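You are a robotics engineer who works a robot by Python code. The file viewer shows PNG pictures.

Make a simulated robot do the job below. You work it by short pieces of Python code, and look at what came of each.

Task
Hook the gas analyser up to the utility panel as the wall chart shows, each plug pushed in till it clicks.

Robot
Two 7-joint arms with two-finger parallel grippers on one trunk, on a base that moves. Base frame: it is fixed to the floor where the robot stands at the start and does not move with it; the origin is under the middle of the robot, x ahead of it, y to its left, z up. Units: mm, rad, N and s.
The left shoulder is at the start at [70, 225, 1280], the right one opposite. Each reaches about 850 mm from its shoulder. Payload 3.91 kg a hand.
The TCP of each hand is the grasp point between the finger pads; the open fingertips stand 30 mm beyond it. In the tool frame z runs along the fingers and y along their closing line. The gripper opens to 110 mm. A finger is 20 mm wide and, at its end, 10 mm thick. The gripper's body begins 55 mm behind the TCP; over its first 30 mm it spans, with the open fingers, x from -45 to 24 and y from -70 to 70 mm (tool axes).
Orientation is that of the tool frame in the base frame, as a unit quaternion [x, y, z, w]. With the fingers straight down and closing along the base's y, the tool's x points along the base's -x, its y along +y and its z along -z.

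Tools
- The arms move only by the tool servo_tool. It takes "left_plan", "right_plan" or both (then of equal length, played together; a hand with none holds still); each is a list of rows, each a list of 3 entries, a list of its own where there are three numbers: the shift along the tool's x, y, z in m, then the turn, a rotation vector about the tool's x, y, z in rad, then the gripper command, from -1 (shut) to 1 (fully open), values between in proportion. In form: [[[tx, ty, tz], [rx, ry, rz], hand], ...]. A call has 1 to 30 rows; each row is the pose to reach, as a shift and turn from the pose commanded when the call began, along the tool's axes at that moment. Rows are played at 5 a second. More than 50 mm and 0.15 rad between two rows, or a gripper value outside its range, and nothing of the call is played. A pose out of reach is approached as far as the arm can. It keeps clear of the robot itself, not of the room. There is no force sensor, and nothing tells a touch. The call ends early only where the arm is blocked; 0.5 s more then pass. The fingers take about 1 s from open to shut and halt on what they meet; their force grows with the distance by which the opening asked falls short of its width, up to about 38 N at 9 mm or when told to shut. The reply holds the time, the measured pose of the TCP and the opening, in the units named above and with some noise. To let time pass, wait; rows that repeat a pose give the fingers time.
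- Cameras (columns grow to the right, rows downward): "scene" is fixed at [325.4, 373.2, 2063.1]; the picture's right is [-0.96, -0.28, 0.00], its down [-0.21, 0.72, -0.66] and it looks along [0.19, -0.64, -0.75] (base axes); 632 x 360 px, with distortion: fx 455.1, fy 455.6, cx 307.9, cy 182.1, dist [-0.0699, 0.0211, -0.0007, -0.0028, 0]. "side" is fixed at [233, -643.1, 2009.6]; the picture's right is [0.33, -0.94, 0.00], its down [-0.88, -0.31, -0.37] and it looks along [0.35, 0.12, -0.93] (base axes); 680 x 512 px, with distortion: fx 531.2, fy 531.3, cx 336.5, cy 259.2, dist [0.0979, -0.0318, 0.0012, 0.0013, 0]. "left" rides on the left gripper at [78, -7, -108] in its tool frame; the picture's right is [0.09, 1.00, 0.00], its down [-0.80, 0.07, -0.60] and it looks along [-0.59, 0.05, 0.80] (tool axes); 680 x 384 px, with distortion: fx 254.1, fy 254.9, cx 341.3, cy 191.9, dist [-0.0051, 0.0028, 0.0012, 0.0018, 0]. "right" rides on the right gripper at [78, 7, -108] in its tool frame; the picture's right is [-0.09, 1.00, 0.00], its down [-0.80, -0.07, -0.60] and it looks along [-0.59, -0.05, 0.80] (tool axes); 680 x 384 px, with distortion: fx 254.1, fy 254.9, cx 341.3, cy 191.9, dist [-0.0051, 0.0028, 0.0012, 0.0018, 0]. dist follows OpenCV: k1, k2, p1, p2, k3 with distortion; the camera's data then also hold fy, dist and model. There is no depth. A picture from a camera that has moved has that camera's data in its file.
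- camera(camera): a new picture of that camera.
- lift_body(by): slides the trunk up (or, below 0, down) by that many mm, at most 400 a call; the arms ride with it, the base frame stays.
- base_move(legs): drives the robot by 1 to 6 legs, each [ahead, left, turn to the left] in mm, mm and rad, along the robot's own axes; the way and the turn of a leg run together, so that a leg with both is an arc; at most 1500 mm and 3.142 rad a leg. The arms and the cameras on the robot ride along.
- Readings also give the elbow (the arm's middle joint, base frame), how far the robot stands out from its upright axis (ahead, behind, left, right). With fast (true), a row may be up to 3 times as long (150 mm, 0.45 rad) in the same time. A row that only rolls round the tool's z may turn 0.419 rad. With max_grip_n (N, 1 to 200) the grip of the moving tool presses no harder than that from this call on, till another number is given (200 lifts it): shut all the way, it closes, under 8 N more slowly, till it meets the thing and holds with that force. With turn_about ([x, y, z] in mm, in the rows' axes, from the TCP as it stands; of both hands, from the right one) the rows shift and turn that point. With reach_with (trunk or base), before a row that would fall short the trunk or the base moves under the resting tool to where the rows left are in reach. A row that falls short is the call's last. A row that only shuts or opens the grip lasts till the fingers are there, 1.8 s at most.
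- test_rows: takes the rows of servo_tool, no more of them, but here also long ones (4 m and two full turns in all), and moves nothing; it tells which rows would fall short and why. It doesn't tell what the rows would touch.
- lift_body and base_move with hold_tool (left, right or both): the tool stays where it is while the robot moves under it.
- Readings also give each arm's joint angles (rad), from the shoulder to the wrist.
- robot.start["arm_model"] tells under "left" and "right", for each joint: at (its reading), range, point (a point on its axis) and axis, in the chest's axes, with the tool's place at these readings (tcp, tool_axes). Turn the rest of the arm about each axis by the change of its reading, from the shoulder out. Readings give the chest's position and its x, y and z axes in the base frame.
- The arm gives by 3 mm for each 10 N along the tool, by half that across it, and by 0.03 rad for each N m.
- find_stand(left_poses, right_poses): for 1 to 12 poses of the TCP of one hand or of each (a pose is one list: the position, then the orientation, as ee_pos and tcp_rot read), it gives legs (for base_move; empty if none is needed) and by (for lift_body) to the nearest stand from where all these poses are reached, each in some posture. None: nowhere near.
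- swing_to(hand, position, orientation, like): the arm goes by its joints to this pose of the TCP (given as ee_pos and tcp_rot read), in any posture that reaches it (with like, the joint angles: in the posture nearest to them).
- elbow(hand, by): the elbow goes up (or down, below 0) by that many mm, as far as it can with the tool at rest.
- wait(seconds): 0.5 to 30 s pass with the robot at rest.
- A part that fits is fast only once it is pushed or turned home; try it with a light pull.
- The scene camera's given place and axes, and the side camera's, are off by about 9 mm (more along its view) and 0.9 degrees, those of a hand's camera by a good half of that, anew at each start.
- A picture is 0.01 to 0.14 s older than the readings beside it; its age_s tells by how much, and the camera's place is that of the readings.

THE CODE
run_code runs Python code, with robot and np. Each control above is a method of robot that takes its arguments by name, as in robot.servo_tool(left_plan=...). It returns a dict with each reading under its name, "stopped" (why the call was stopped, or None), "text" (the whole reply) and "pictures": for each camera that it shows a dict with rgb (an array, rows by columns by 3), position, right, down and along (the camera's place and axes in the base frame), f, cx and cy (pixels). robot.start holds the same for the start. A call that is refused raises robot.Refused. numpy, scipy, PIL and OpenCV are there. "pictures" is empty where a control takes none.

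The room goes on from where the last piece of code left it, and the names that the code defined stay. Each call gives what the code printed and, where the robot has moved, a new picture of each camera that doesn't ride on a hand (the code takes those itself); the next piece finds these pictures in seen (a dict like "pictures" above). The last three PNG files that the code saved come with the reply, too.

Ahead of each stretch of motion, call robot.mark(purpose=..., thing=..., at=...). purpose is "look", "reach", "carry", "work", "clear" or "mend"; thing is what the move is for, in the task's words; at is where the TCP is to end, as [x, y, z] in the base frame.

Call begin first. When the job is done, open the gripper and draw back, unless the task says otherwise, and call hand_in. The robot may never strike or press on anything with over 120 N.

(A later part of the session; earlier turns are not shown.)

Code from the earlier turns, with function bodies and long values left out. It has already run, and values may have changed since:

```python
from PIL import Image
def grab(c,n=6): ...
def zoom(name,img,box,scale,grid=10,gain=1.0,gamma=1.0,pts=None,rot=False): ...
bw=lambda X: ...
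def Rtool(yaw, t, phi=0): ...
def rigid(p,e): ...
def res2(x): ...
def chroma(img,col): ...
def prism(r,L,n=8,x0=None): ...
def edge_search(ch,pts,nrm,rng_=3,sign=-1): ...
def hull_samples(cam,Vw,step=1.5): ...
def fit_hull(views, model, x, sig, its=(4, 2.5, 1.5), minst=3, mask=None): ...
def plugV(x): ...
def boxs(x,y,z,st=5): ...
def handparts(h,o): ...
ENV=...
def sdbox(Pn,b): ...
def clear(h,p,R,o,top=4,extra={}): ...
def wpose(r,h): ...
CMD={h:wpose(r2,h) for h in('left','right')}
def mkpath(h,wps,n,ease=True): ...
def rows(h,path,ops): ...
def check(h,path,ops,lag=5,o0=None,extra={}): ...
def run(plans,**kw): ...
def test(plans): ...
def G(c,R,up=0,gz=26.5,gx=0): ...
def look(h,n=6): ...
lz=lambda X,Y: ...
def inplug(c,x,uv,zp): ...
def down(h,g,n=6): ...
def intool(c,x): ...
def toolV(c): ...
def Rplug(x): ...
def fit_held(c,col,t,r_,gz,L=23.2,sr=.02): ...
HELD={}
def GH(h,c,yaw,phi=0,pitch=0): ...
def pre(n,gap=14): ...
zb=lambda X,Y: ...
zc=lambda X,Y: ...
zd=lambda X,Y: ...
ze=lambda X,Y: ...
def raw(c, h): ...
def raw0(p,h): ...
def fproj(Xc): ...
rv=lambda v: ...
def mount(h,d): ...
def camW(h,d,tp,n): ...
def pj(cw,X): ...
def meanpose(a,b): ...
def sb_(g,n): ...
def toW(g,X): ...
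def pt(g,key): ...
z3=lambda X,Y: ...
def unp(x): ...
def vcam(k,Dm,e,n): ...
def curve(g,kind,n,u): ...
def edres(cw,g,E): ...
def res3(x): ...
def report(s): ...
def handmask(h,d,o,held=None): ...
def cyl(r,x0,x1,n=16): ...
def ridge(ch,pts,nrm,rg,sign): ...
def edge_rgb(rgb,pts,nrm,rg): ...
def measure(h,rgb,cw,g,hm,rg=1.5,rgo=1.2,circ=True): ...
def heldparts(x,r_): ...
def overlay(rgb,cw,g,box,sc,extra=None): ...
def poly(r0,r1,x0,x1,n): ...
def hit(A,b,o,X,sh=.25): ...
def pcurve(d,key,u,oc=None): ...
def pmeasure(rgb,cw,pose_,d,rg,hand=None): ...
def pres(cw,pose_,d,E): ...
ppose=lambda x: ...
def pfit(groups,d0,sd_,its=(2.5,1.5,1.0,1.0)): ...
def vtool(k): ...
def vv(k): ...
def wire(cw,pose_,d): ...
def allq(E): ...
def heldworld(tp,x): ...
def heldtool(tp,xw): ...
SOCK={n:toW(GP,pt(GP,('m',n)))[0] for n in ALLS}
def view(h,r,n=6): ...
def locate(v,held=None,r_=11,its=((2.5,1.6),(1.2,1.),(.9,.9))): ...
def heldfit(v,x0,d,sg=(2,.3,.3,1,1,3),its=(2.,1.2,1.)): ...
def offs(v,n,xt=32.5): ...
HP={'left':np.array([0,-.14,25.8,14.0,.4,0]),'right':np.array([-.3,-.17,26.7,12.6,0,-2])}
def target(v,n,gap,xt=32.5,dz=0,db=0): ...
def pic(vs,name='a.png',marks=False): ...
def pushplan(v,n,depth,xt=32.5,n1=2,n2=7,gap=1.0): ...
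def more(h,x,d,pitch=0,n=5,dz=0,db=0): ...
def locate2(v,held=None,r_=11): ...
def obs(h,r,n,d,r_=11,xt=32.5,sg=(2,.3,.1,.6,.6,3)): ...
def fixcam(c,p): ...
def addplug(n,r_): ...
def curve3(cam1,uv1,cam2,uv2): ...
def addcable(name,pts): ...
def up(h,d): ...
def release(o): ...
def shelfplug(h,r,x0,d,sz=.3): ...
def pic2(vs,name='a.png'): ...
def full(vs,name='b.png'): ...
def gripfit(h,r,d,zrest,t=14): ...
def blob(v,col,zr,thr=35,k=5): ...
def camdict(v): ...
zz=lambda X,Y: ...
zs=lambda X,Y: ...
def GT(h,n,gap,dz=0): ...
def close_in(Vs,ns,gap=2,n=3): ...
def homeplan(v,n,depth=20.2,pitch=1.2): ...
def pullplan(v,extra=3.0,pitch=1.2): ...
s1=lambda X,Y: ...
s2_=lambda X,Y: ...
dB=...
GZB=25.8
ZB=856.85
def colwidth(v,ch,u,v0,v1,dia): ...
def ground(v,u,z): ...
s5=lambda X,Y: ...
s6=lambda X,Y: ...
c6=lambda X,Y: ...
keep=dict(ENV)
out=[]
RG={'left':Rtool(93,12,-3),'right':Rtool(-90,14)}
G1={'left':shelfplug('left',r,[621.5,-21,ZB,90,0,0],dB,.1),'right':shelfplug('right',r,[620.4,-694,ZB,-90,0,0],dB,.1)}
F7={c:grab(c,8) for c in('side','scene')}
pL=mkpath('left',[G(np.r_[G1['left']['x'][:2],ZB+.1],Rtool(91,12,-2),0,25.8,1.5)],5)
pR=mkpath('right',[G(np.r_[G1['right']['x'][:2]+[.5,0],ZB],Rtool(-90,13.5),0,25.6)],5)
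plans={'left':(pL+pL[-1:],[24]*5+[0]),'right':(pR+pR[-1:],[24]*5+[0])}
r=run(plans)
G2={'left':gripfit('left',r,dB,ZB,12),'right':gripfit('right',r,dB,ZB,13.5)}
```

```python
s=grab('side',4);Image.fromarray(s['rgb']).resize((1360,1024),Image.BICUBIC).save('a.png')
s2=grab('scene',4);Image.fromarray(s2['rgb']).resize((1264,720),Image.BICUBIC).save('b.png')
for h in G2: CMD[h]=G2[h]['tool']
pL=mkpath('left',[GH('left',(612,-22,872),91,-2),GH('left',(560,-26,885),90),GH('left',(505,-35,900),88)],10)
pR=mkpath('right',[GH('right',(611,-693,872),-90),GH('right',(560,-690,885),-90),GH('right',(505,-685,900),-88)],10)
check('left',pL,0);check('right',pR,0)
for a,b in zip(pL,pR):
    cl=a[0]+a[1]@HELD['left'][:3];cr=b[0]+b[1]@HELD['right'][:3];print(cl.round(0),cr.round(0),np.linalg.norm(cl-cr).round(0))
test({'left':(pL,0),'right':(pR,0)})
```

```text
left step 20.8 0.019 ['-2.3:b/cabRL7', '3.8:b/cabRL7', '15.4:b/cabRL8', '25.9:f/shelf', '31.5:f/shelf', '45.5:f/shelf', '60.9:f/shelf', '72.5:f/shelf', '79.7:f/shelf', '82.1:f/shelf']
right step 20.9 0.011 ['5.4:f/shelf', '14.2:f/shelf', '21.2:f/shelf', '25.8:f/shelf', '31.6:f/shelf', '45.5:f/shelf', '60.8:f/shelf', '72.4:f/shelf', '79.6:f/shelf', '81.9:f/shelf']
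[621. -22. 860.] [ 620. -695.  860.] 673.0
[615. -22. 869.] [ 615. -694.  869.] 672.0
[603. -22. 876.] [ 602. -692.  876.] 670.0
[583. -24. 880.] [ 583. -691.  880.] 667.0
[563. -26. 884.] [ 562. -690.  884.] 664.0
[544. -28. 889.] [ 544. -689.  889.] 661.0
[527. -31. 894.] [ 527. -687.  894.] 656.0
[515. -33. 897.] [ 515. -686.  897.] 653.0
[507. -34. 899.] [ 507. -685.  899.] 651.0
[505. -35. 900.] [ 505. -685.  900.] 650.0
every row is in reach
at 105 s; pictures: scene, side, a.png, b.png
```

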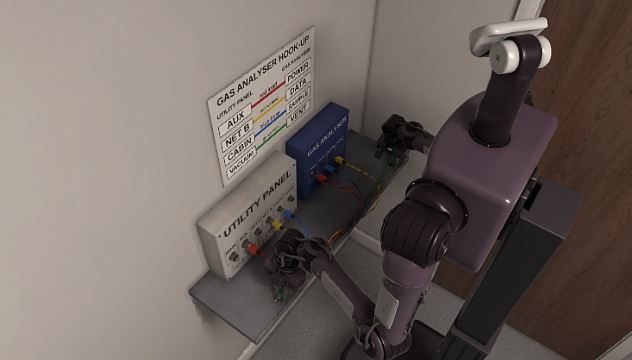

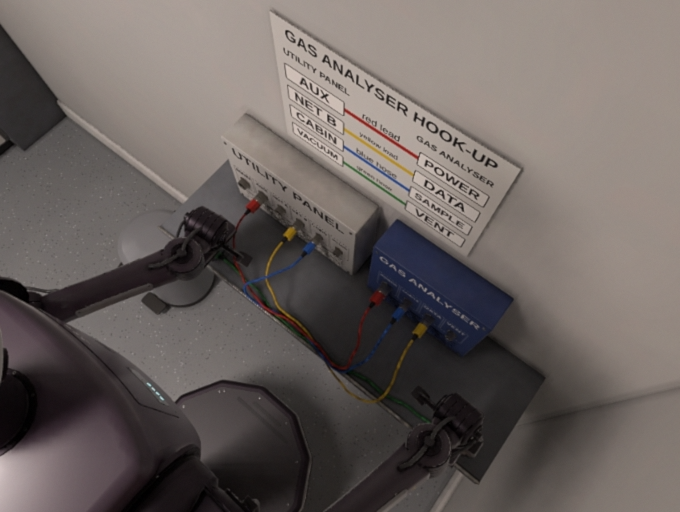

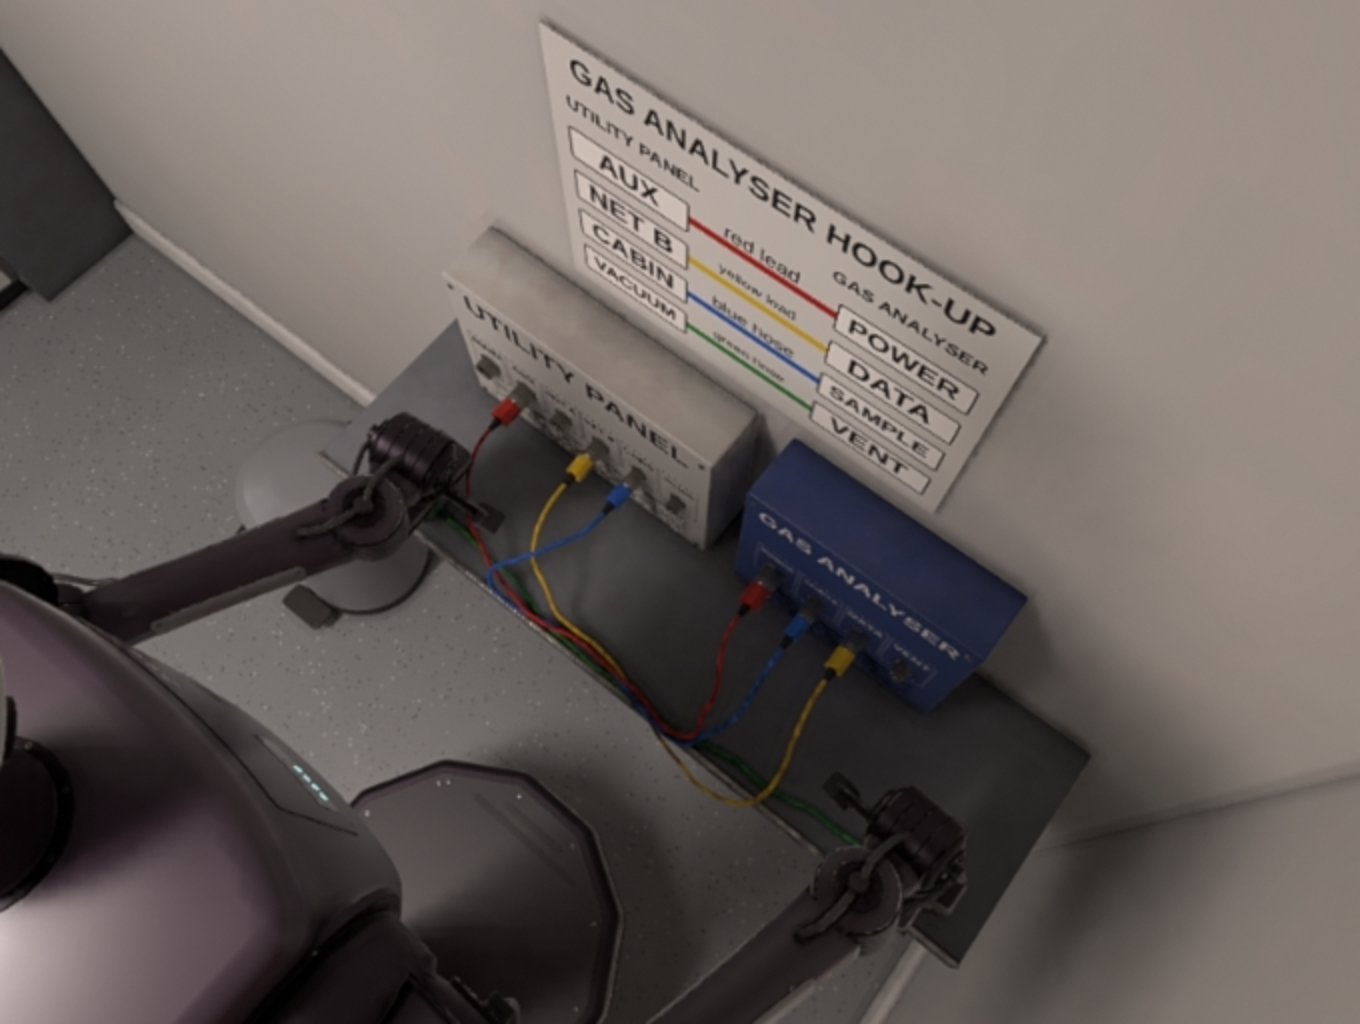

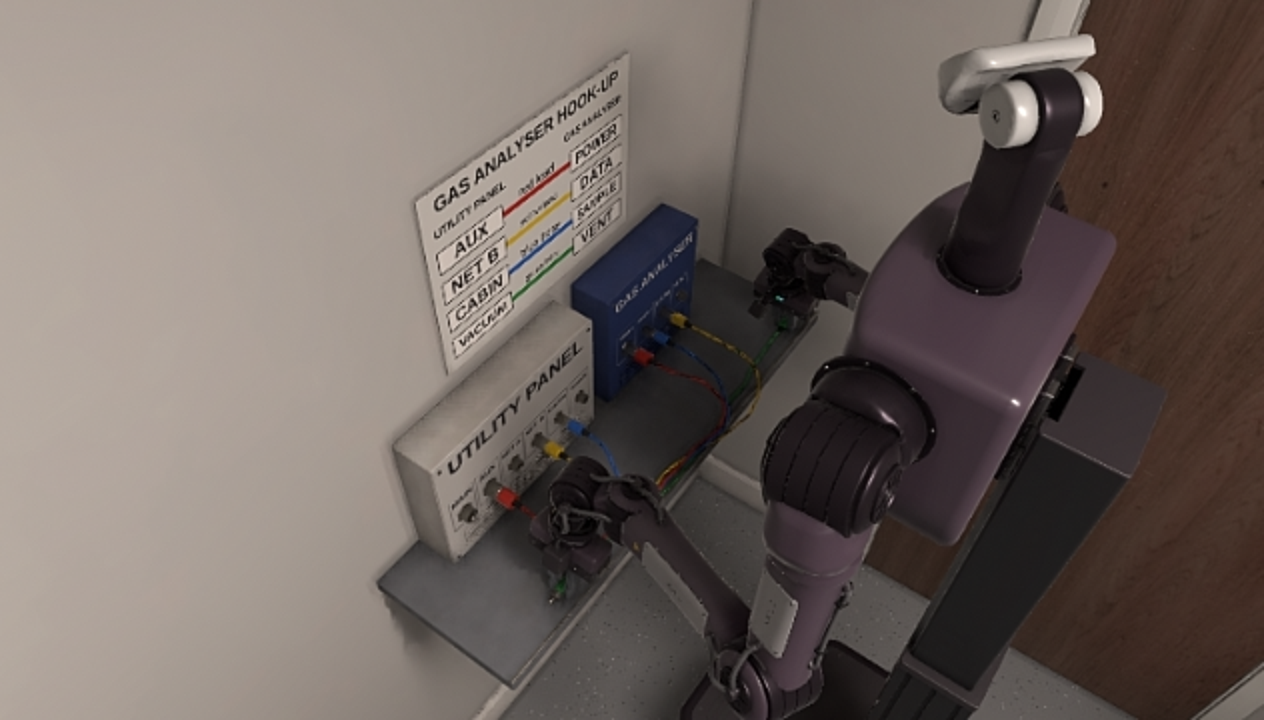

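```python
robot.mark(purpose='carry',thing='green hose',at=bw(pL[-1][0]).tolist())
r=run({'left':(pL,0),'right':(pR,0)})
s=grab('side',4);zoom('a.png',s['rgb'],(120,160,520,512),3,grid=0,gain=1.6,gamma=.85)
s2=grab('scene',4);zoom('b.png',s2['rgb'],(200,100,460,340),4,grid=0,gain=1.6,gamma=.85)
```

```text
stopped: None clock 107.1
  left [504.4 -37.5 927.1] err [-0.4  1.2  1.7] [1. 2. 3.] grip 15.9 q [-0.398, 0.522, -0.559, 2.089, 0.716, -1.613, 1.552]
  right [ 504.6 -679.3  922.8] err [-0.3 -1.3 -2.8] [4. 3. 6.] grip 15.6 q [-0.471, 0.031, 0.454, 1.981, -0.185, -1.463, 1.311]
at 109 s; pictures: scene, side, a.png, b.png
```

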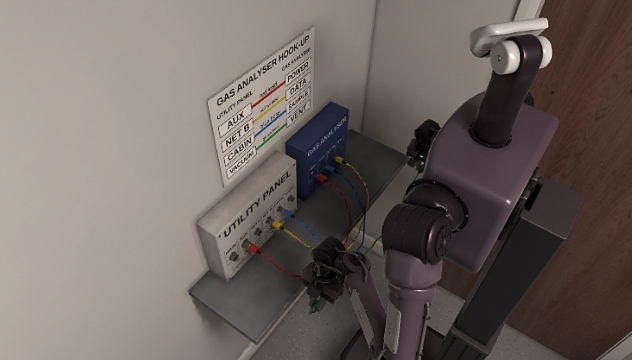

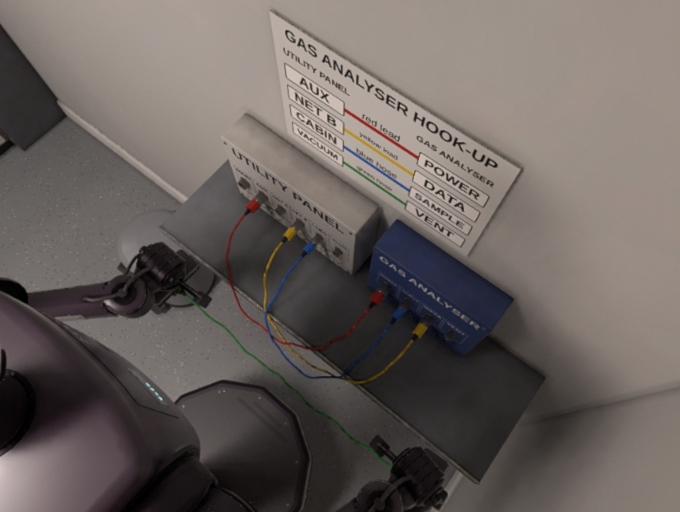

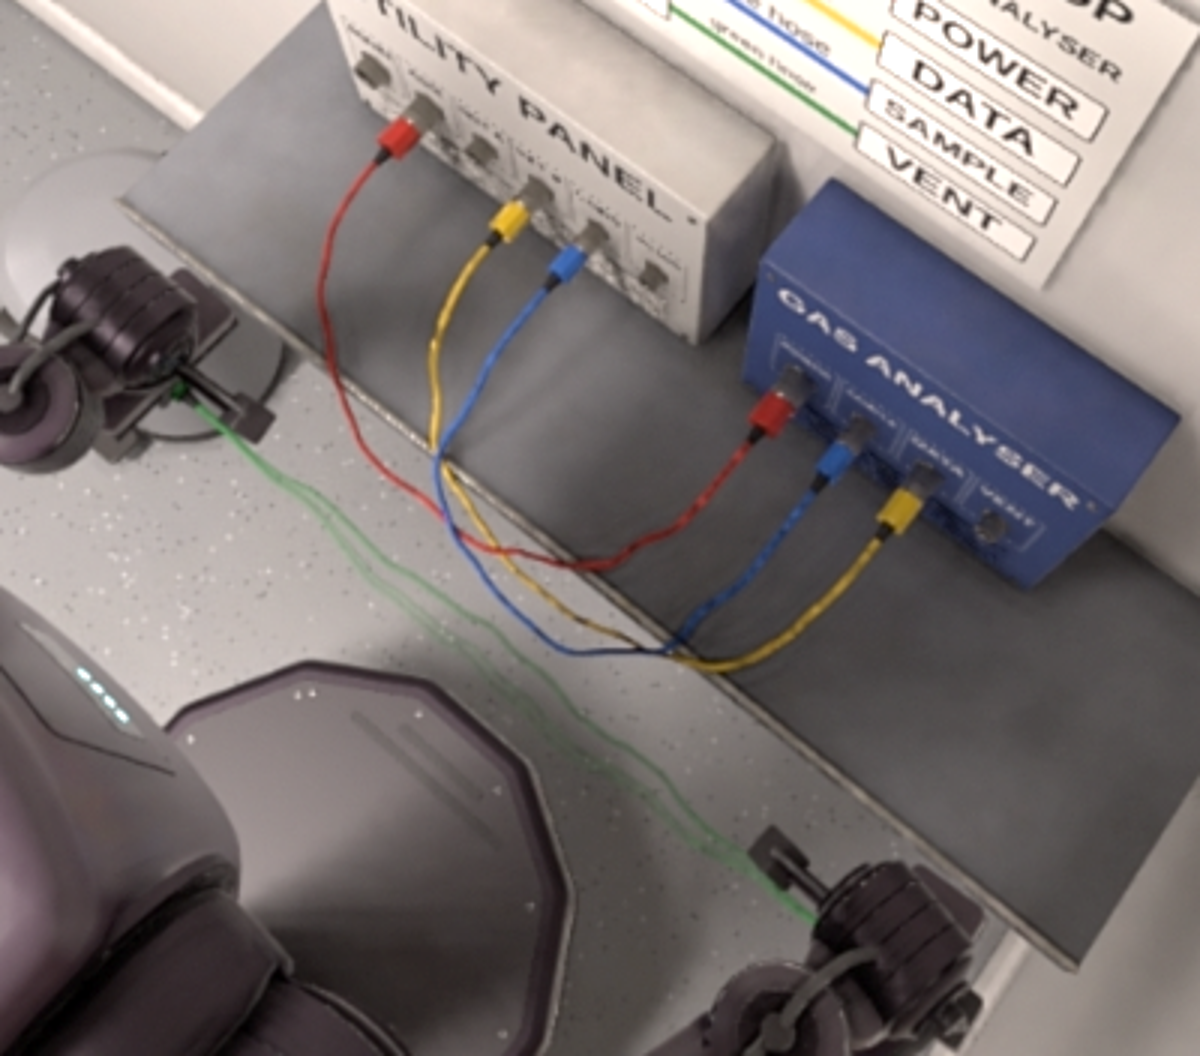

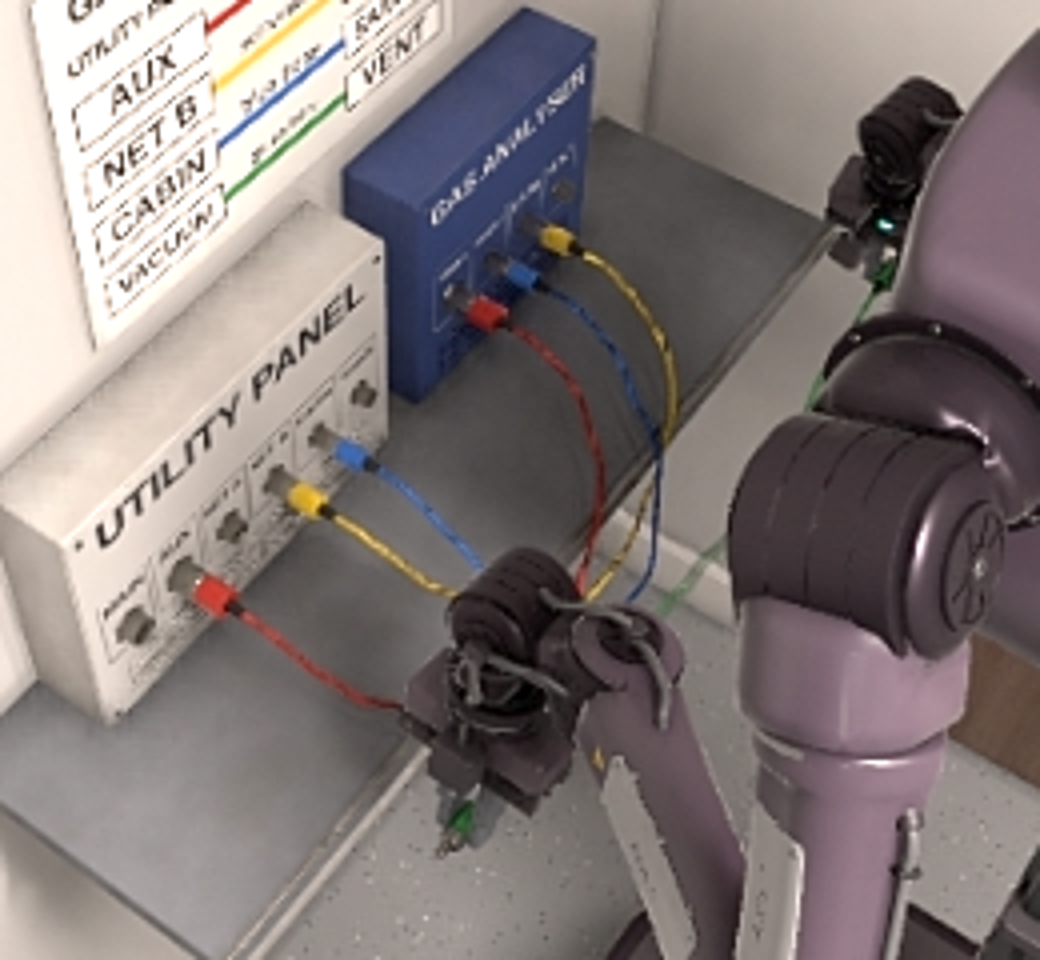

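```python
print([k for k in ENV if not k[-1].isdigit()], sorted(set(k.rstrip('0123456789') for k in ENV)))
pL=mkpath('left',[GH('left',(505,-105,965),55),GH('left',(565,-215,1000),20),GH('left',(670,-264,978),3),GT('left','VAC',7,0)],24)
pR=mkpath('right',[GH('right',(510,-645,965),-55),GH('right',(572,-588,995),-17),GH('right',(670,-562,975),-2),GT('right','VENT',8,0)],24)
check('left',pL,0);check('right',pR,0)
for a,b in zip(pL,pR):
    cl=a[0]+a[1]@HELD['left'][:3];cr=b[0]+b[1]@HELD['right'][:3];print(cl.round(0),cr.round(0),np.linalg.norm(cl-cr).round(0))
test({'left':(pL,0),'right':(pR,0)})
```

```text
['shelf', 'panel', 'ana', 'wall', 'side', 'MAIN', 'AUX', 'NETA', 'NETB', 'CABIN', 'VAC', 'POWER', 'SAMPLE', 'DATA', 'VENT', 'plugAUX', 'bootAUX', 'plugPOWER', 'bootPOWER', 'plugNETB', 'bootNETB', 'plugDATA', 'bootDATA', 'plugCABIN', 'bootCABIN', 'plugSAMPLE', 'bootSAMPLE'] ['AUX', 'CABIN', 'DATA', 'MAIN', 'NETA', 'NETB', 'POWER', 'SAMPLE', 'VAC', 'VENT', 'ana', 'bootAUX', 'bootCABIN', 'bootDATA', 'bootNETB', 'bootPOWER', 'bootSAMPLE', 'cabBL', 'cabRL', 'cabYL', 'cabYR', 'panel', 'plugAUX', 'plugCABIN', 'plugDATA', 'plugNETB', 'plugPOWER', 'plugSAMPLE', 'shelf', 'side', 'wall']
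left step 24.2 0.103 ['83.5:f/shelf', '88.2:f/shelf', '96.3:f/shelf', '101.1:f/cabRL17', '100.3:f/cabBL17', '99.4:f/cabBL17', '99.8:f/cabBL15', '97.2:f/cabBL14', '94.8:f/cabBL13', '92.5:f/cabBL12', '89.5:f/cabBL11', '87.5:f/cabBL10', '86.6:f/cabBL10', '83.0:f/cabBL10', '76.6:f/cabBL10', '69.4:f/cabBL9', '59.4:f/cabBL7', '50.2:f/cabBL6', '42.5:f/cabBL4', '36.5:f/cabBL2', '31.2:f/bootCABIN', '27.8:f/plugCABIN', '27.7:f/plugCABIN', '26.3:b/panel']
right step 21.6 0.11 ['83.4:f/shelf', '88.0:f/shelf', '95.9:f/shelf', '105.5:f/shelf', '114.2:f/shelf', '121.9:f/shelf', '128.4:f/shelf', '133.3:f/shelf', '137.1:f/shelf', '135.9:f/cabYR13', '129.7:f/cabYR12', '121.2:f/cabYR10', '112.1:f/cabYR10', '103.5:f/cabYR10', '93.7:f/cabYR9', '81.2:f/cabYR8', '67.6:f/cabYR7', '55.6:f/cabYR6', '45.2:f/cabYR5', '37.0:f/cabYR4', '31.9:f/cabYR4', '27.7:f/plugDATA', '26.7:f/plugDATA', '26.7:f/plugDATA']
[505. -37. 902.] [ 505. -684.  902.] 647.0
[505. -42. 909.] [ 505. -681.  909.] 639.0
[505. -52. 921.] [ 505. -675.  921.] 624.0
[505. -64. 934.] [ 506. -669.  933.] 605.0
[505. -76. 945.] [ 507. -662.  945.] 586.0
[505. -89. 955.] [ 508. -655.  955.] 566.0
[ 505. -102.  964.] [ 510. -647.  963.] 545.0
[ 506. -117.  971.] [ 512. -639.  969.] 522.0
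[ 511. -133.  978.] [ 517. -631.  976.] 498.0
[ 518. -151.  985.] [ 525. -622.  982.] 471.0
[ 528. -168.  991.] [ 535. -612.  987.] 444.0
[ 539. -185.  995.] [ 547. -603.  991.] 418.0
[ 551. -200.  999.] [ 559. -595.  994.] 395.0
[ 564. -214. 1000.] [ 572. -588.  995.] 375.0
[ 578. -225.  999.] [ 586. -582.  994.] 357.0
[ 596. -237.  996.] [ 604. -576.  991.] 339.0
[ 617. -248.  992.] [ 624. -570.  987.] 322.0
[ 639. -257.  987.] [ 645. -565.  982.] 309.0
[ 660. -263.  981.] [ 665. -562.  977.] 300.0
[ 681. -265.  974.] [ 684. -561.  970.] 296.0
[ 700. -267.  964.] [ 701. -560.  961.] 293.0
[ 713. -268.  956.] [ 713. -560.  954.] 292.0
[ 721. -268.  950.] [ 720. -560.  950.] 292.0
[ 724. -268.  949.] [ 723. -560.  949.] 292.0
every row is in reach
at 109 s; pictures: scene, side
```

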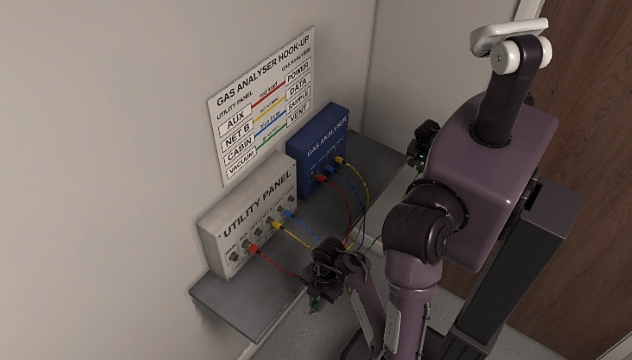

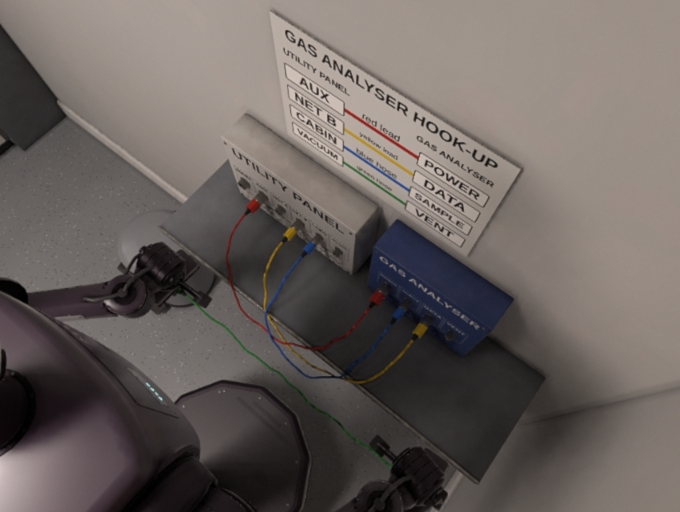

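```python
robot.mark(purpose='carry',thing='green hose plugs',at=bw(pL[-1][0]).tolist())
r=run({'left':(pL,0),'right':(pR,0)})
NS={'left':'VAC','right':'VENT'}
V={h:obs(h,r,n,dB,8.3) for h,n in NS.items()}
pic2([V['left'],V['right']],'a.png');pic([V['left'],V['right']],'b.png')
```

```text
stopped: None clock 115.9
  left [ 719.6 -266.4  975.3] err [-0.8  1.3  1.4] [ 3. -4. -1.] grip 15.9 q [0.248, -0.023, -0.62, 1.522, 0.014, -1.564, 0.614]
  right [ 714.8 -558.4  971.5] err [-0.8  1.  -2.6] [ 1.  7. -2.] grip 15.6 q [0.04, -0.047, 0.223, 1.733, -0.04, -1.539, -0.202]
  left VAC: tip-mouth [-8.33  0.68  1.71] yaw/pitch/roll [-0.48 -0.24  1.3 ] held [ 1.25 -0.12 25.62 11.79 -0.01  1.24] n [ 0.8 -0.2  0.1] 198 med 0.27 tool-cmd [-1.8  1.   1.5]
  right VENT: tip-mouth [-9.05  0.55 -1.92] yaw/pitch/roll [-0.55 -0.14  0.57] held [-1.03 -0.14 26.48 12.78 -0.47  0.39] n [ 0.2 -0.4  0.1] 70 med 0.2 tool-cmd [-0.9  0.8 -2. ]
at 116 s; pictures: scene, side, a.png, b.png
```

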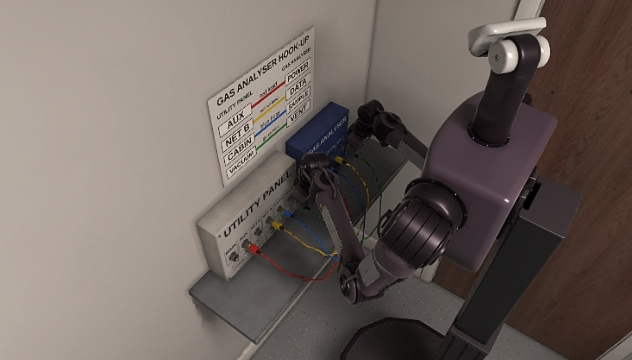

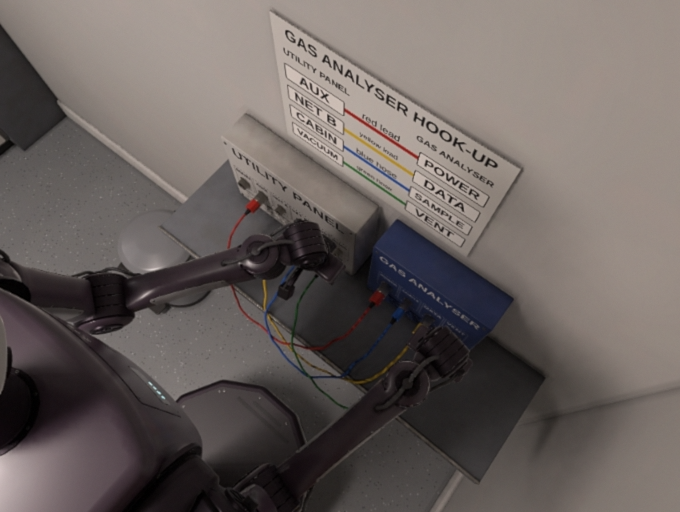

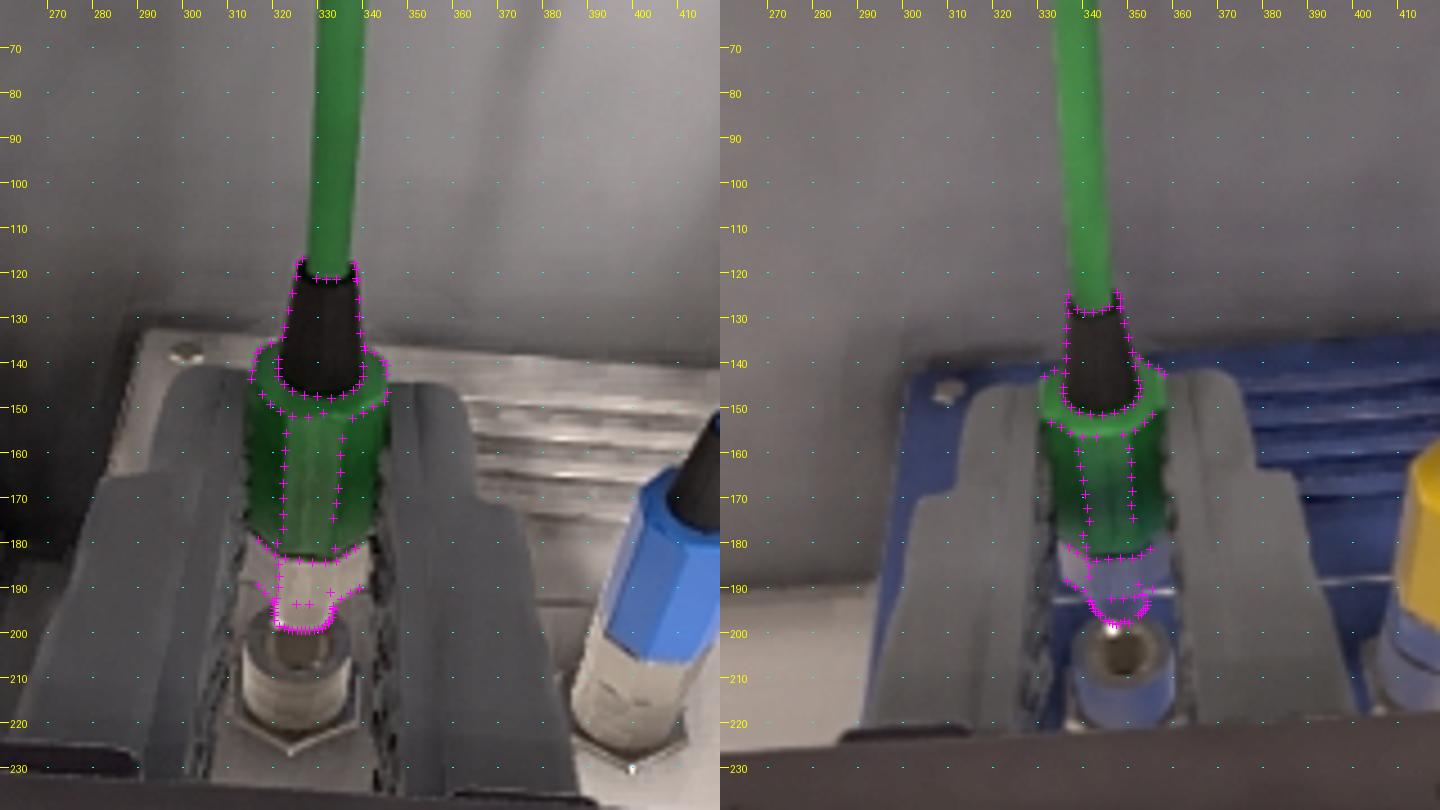

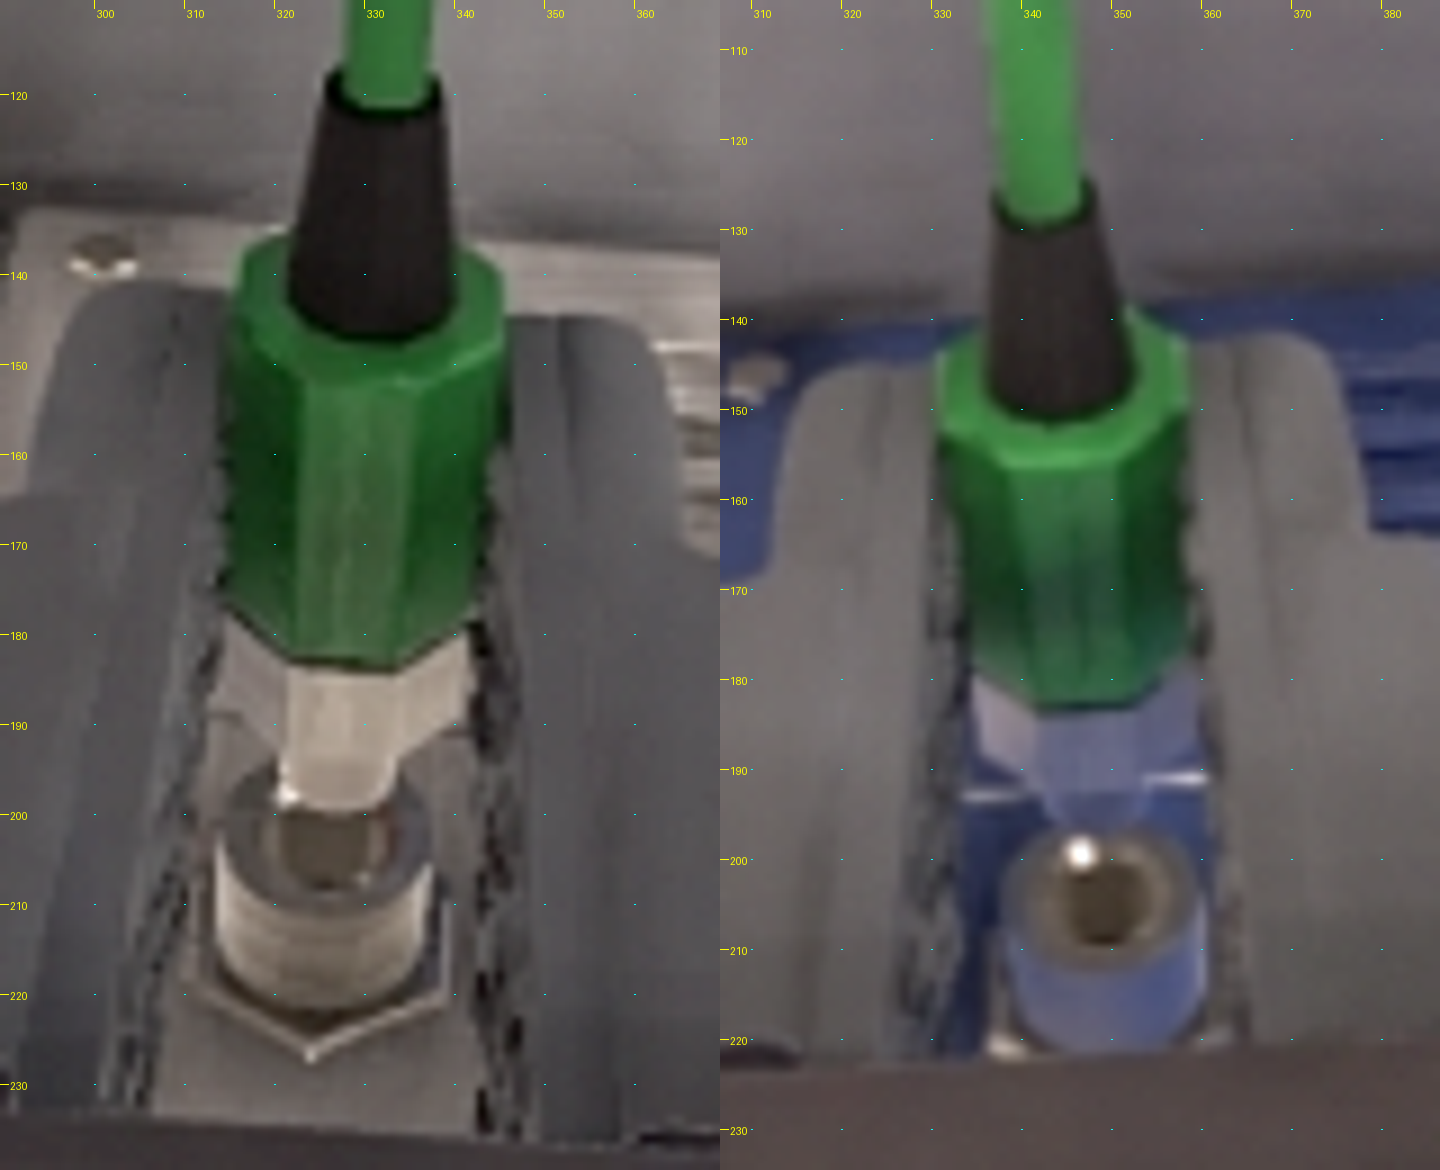

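```python
for h in V:
    v=dict(V[h]);heldfit(v,HP[h],dB,sg=(3,.3,3,.6,.6,3));print(h,v['held'].round(2));offs(v,NS[h],32.5)
    print('  tc',V[h]['tc'][0].round(1),'te',V[h]['te'][0].round(1),'tool',V[h]['tool'][0].round(1), list(V[h].keys()))
```

```text
left [ 1.12 -0.12 25.84 11.72 -0.02  1.24]
  left VAC: tip-mouth [-8.16  0.68  1.57] yaw/pitch/roll [-0.48 -0.32  1.3 ] held [ 1.12 -0.12 25.84 11.72 -0.02  1.24] n [ 0.8 -0.2  0.1] 198 med 0.27 tool-cmd [-1.8  1.   1.5]
  tc [ 719.1 -266.5  976.2] te [ 719.6 -266.4  975.3] tool [ 718.6 -266.7  975.4] ['h', 'rgb', 'tc', 'te', 'tp', 'o', 'tool', 'cw', 'n', 'ne', 'E', 'held', 'plug', 'med', 'off']
right [-0.24 -0.09 25.14 13.26 -0.43  0.36]
  right VENT: tip-mouth [-10.12   0.62  -1.07] yaw/pitch/roll [-0.52  0.35  0.53] held [-0.24 -0.09 25.14 13.26 -0.43  0.36] n [ 0.2 -0.4  0.1] 70 med 0.23 tool-cmd [-0.9  0.8 -2. ]
  tc [ 714.9 -558.   972.9] te [ 714.8 -558.4  971.5] tool [ 714.7 -558.7  972.1] ['h', 'rgb', 'tc', 'te', 'tp', 'o', 'tool', 'cw', 'n', 'ne', 'E', 'held', 'plug', 'med', 'off']
at 116 s; pictures: none, as the robot has not moved
```

```python
v=dict(V['right']);heldfit(v,HP['right'],dB,sg=(3,.3,3,.6,.6,3))
HP['right']=(v['held']+V['right']['held'])/2;V['right']['held']=HP['right'].copy();HP['left']=V['left']['held'].copy()
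pl=close_in(V,NS)
robot.mark(purpose='carry',thing='green hose plugs',at=bw(pl['left'][0][-1][0]).tolist())
r=run(pl)
V={h:obs(h,r,n,dB,8.3) for h,n in NS.items()}
pic([V['left'],V['right']],'b.png')
for h in V:
    v=dict(V[h]);heldfit(v,HP[h],dB,sg=(3,.3,3,.6,.6,3));offs(v,NS[h],32.5)
```

```text
stopped: None clock 117.6
  left [ 725.8 -267.8  972.3] err [ 0.7 -0.2 -1.6] [-0. -1.  2.] grip 15.9 q [0.265, -0.033, -0.616, 1.491, 0.017, -1.555, 0.618]
  right [ 722.3 -558.6  973.8] err [0.  0.9 0.3] [-5. -3.  1.] grip 15.6 q [0.059, -0.038, 0.216, 1.714, -0.042, -1.536, -0.202]
  left VAC: tip-mouth [-2.4  -0.76 -0.27] yaw/pitch/roll [ 0.01 -0.24  1.38] held [ 1.3  -0.11 25.63 11.77 -0.03  1.28] n [ 0.9 -0.1 -0.8] 182 med 0.27 tool-cmd [-0.4 -0.8 -0.4]
  right VENT: tip-mouth [-2.11 -0.06  0.15] yaw/pitch/roll [0.04 0.01 0.  ] held [-0.58 -0.11 25.8  13.19 -0.42  0.23] n [ 0.6 -0.9 -0.1] 78 med 0.22 tool-cmd [-0.1  0.   0.1]
  left VAC: tip-mouth [-2.25 -0.76 -0.4 ] yaw/pitch/roll [ 0.   -0.32  1.37] held [ 1.18 -0.11 25.82 11.7  -0.03  1.27] n [ 0.9 -0.1 -0.8] 182 med 0.29 tool-cmd [-0.4 -0.8 -0.4]
  right VENT: tip-mouth [-2.43 -0.05  0.4 ] yaw/pitch/roll [ 0.04  0.15 -0.04] held [-0.34 -0.1  25.41 13.33 -0.42  0.19] n [ 0.6 -0.9 -0.1] 78 med 0.21 tool-cmd [-0.1  0.   0.1]
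at 118 s; pictures: scene, side, b.png
```

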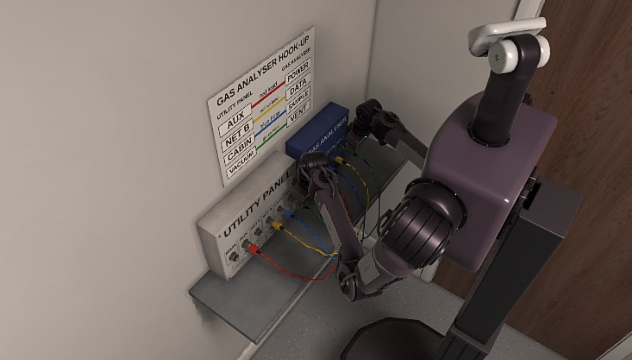

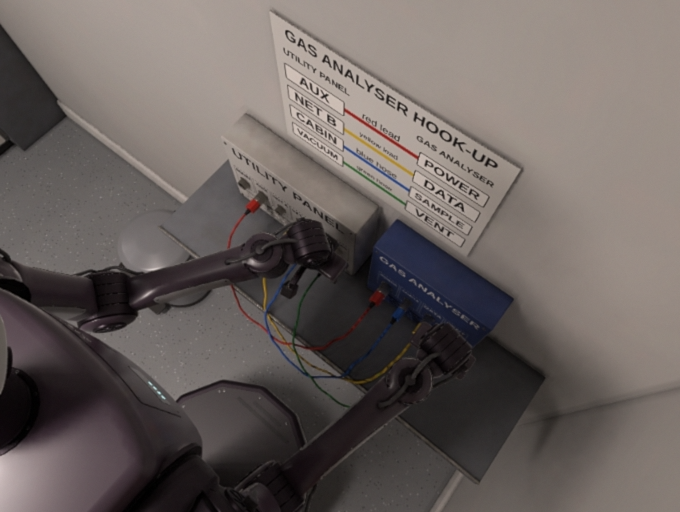

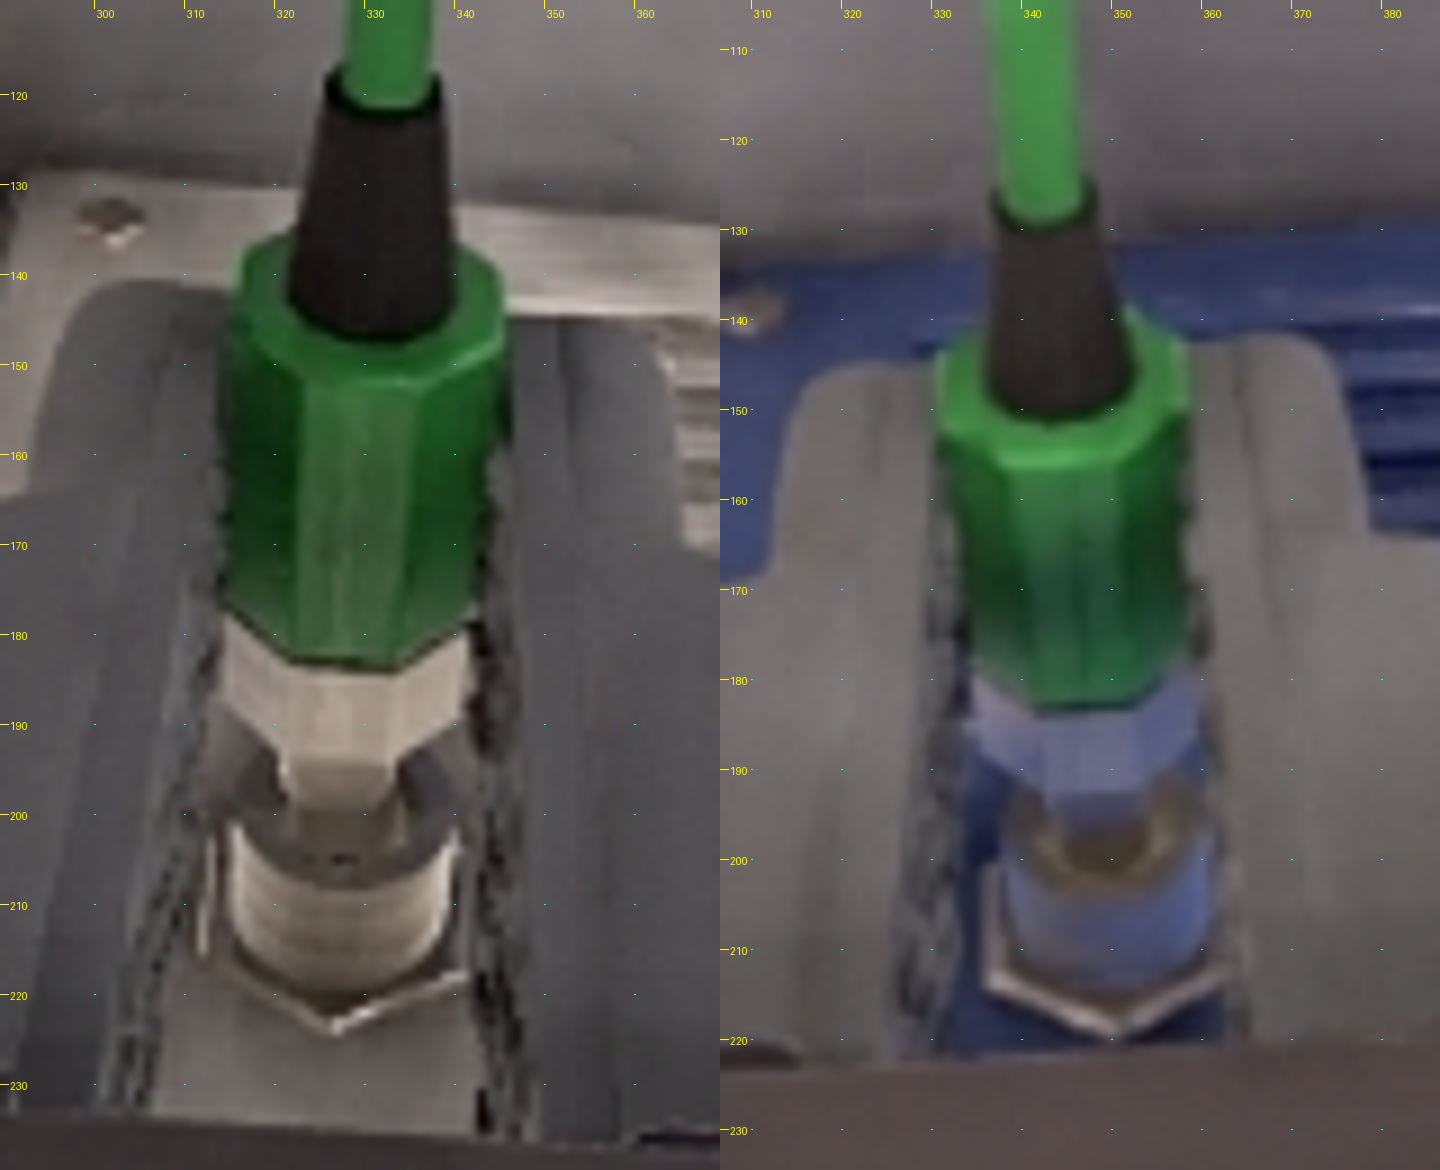

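```python
pl={h:(homeplan(V[h],n),0) for h,n in NS.items()}
for h in pl: check(h,*pl[h])
robot.mark(purpose='work',thing='green hose plugs',at=bw(pl['left'][0][-1][0]).tolist())
r=run(pl)
V2={h:obs(h,r,n,dB,8.3) for h,n in NS.items()}
pic([V2['left'],V2['right']],'b.png')
```

```text
left step 2.6 0.003 ['21.2:b/panel', '20.1:b/panel', '17.6:b/panel', '15.0:b/panel', '12.6:b/panel', '10.7:b/panel', '8.9:b/panel', '6.9:f/VAC', '4.7:f/VAC', '2.5:f/VAC', '0.3:f/VAC']
right step 2.6 0.003 ['23.6:f/VENT', '22.8:f/VENT', '20.3:f/VENT', '17.8:f/VENT', '15.3:f/VENT', '13.1:f/VENT', '10.9:f/VENT', '8.7:f/VENT', '6.5:f/VENT', '4.3:f/VENT', '2.1:f/VENT']
stopped: None clock 120.0
  left [ 738.2 -267.6  974. ] err [-8.6  0.1  0.7] [ 1. 23.  1.] grip 15.9 q [0.311, -0.068, -0.572, 1.408, 0.003, -1.541, 0.59]
  right [ 734.6 -558.   973. ] err [-9.3  1.6  0.1] [ 6. 14.  5.] grip 15.6 q [0.12, -0.035, 0.22, 1.637, -0.044, -1.522, -0.206]
  left VAC: tip-mouth [10.42  0.42  0.38] yaw/pitch/roll [ 0.26 -0.1   2.06] held [ 1.33 -0.   25.63 11.46  0.27  2.02] n [ 0.6  0.5 -0.3] 199 med 0.29 tool-cmd [-9.1  0.2  1. ]
  right VENT: tip-mouth [10.86  0.06  0.23] yaw/pitch/roll [ 0.01 -0.16  0.99] held [-0.56 -0.2  25.81 13.41 -0.74  0.66] n [ 0.7 -1.4 -0.6] 91 med 0.23 tool-cmd [-9.  -0.   0.8]
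at 120 s; pictures: scene, side, b.png
```

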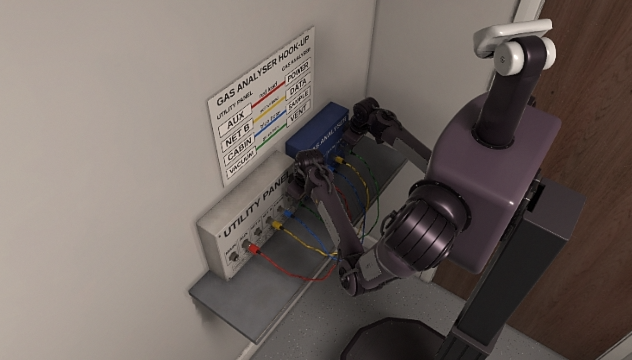

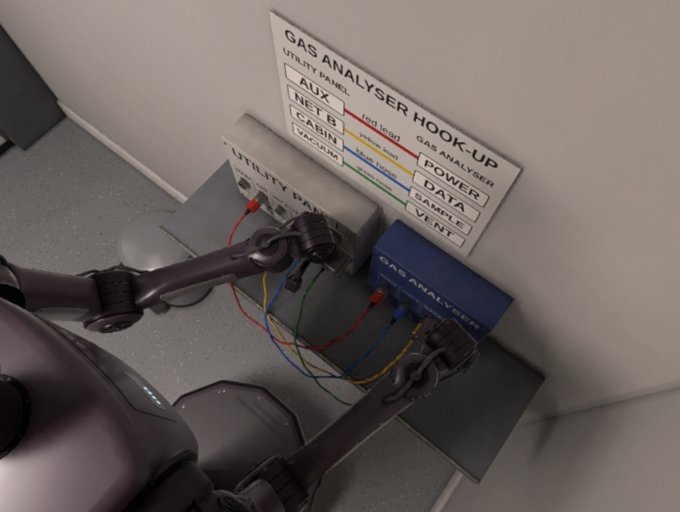

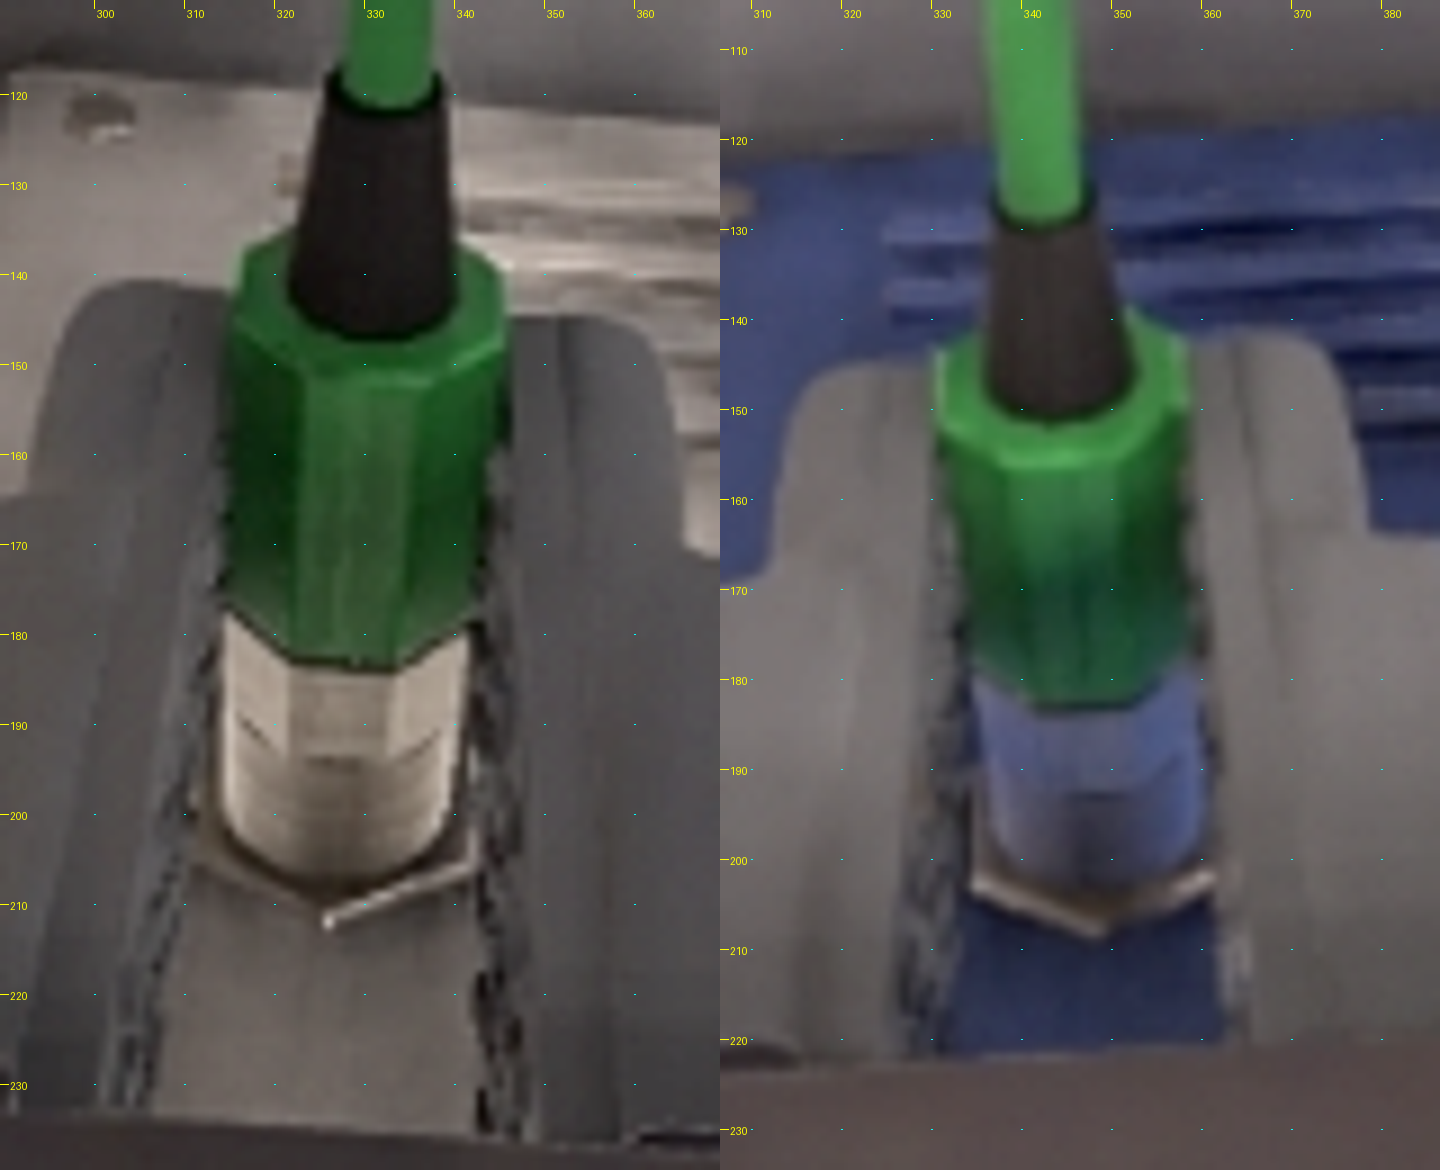

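```python
pl={h:(pullplan(V2[h]),0) for h in NS}
robot.mark(purpose='work',thing='green hose plugs',at=bw(pl['left'][0][-1][0]).tolist())
r=run(pl)
V3={h:obs(h,r,n,dB,8.3) for h,n in NS.items()}
pic([V3['left'],V3['right']],'b.png')
```

```text
stopped: None clock 121.1
  left [ 738.3 -267.6  974. ] err [3.1 0.1 0.1] [-1.  4. -1.] grip 15.9 q [0.293, -0.056, -0.586, 1.445, 0.009, -1.552, 0.595]
  right [ 734.7 -557.9  973.1] err [ 2.2  1.7 -0.4] [ 2. -5.  2.] grip 15.6 q [0.096, -0.037, 0.22, 1.674, -0.044, -1.531, -0.206]
  left VAC: tip-mouth [10.42  0.37  0.49] yaw/pitch/roll [ 0.15 -0.18  1.97] held [ 1.3  -0.   25.63 11.3   0.2   1.96] n [ 0.7  0.5 -0.4] 201 med 0.3 tool-cmd [2.5 0.2 0.4]
  right VENT: tip-mouth [10.69 -0.07  0.27] yaw/pitch/roll [-0.17 -0.07  1.17] held [-0.52 -0.19 25.81 13.38 -0.85  0.99] n [ 1.  -1.4 -0.5] 91 med 0.23 tool-cmd [2.4 0.  0.2]
at 121 s; pictures: scene, side, b.png
```

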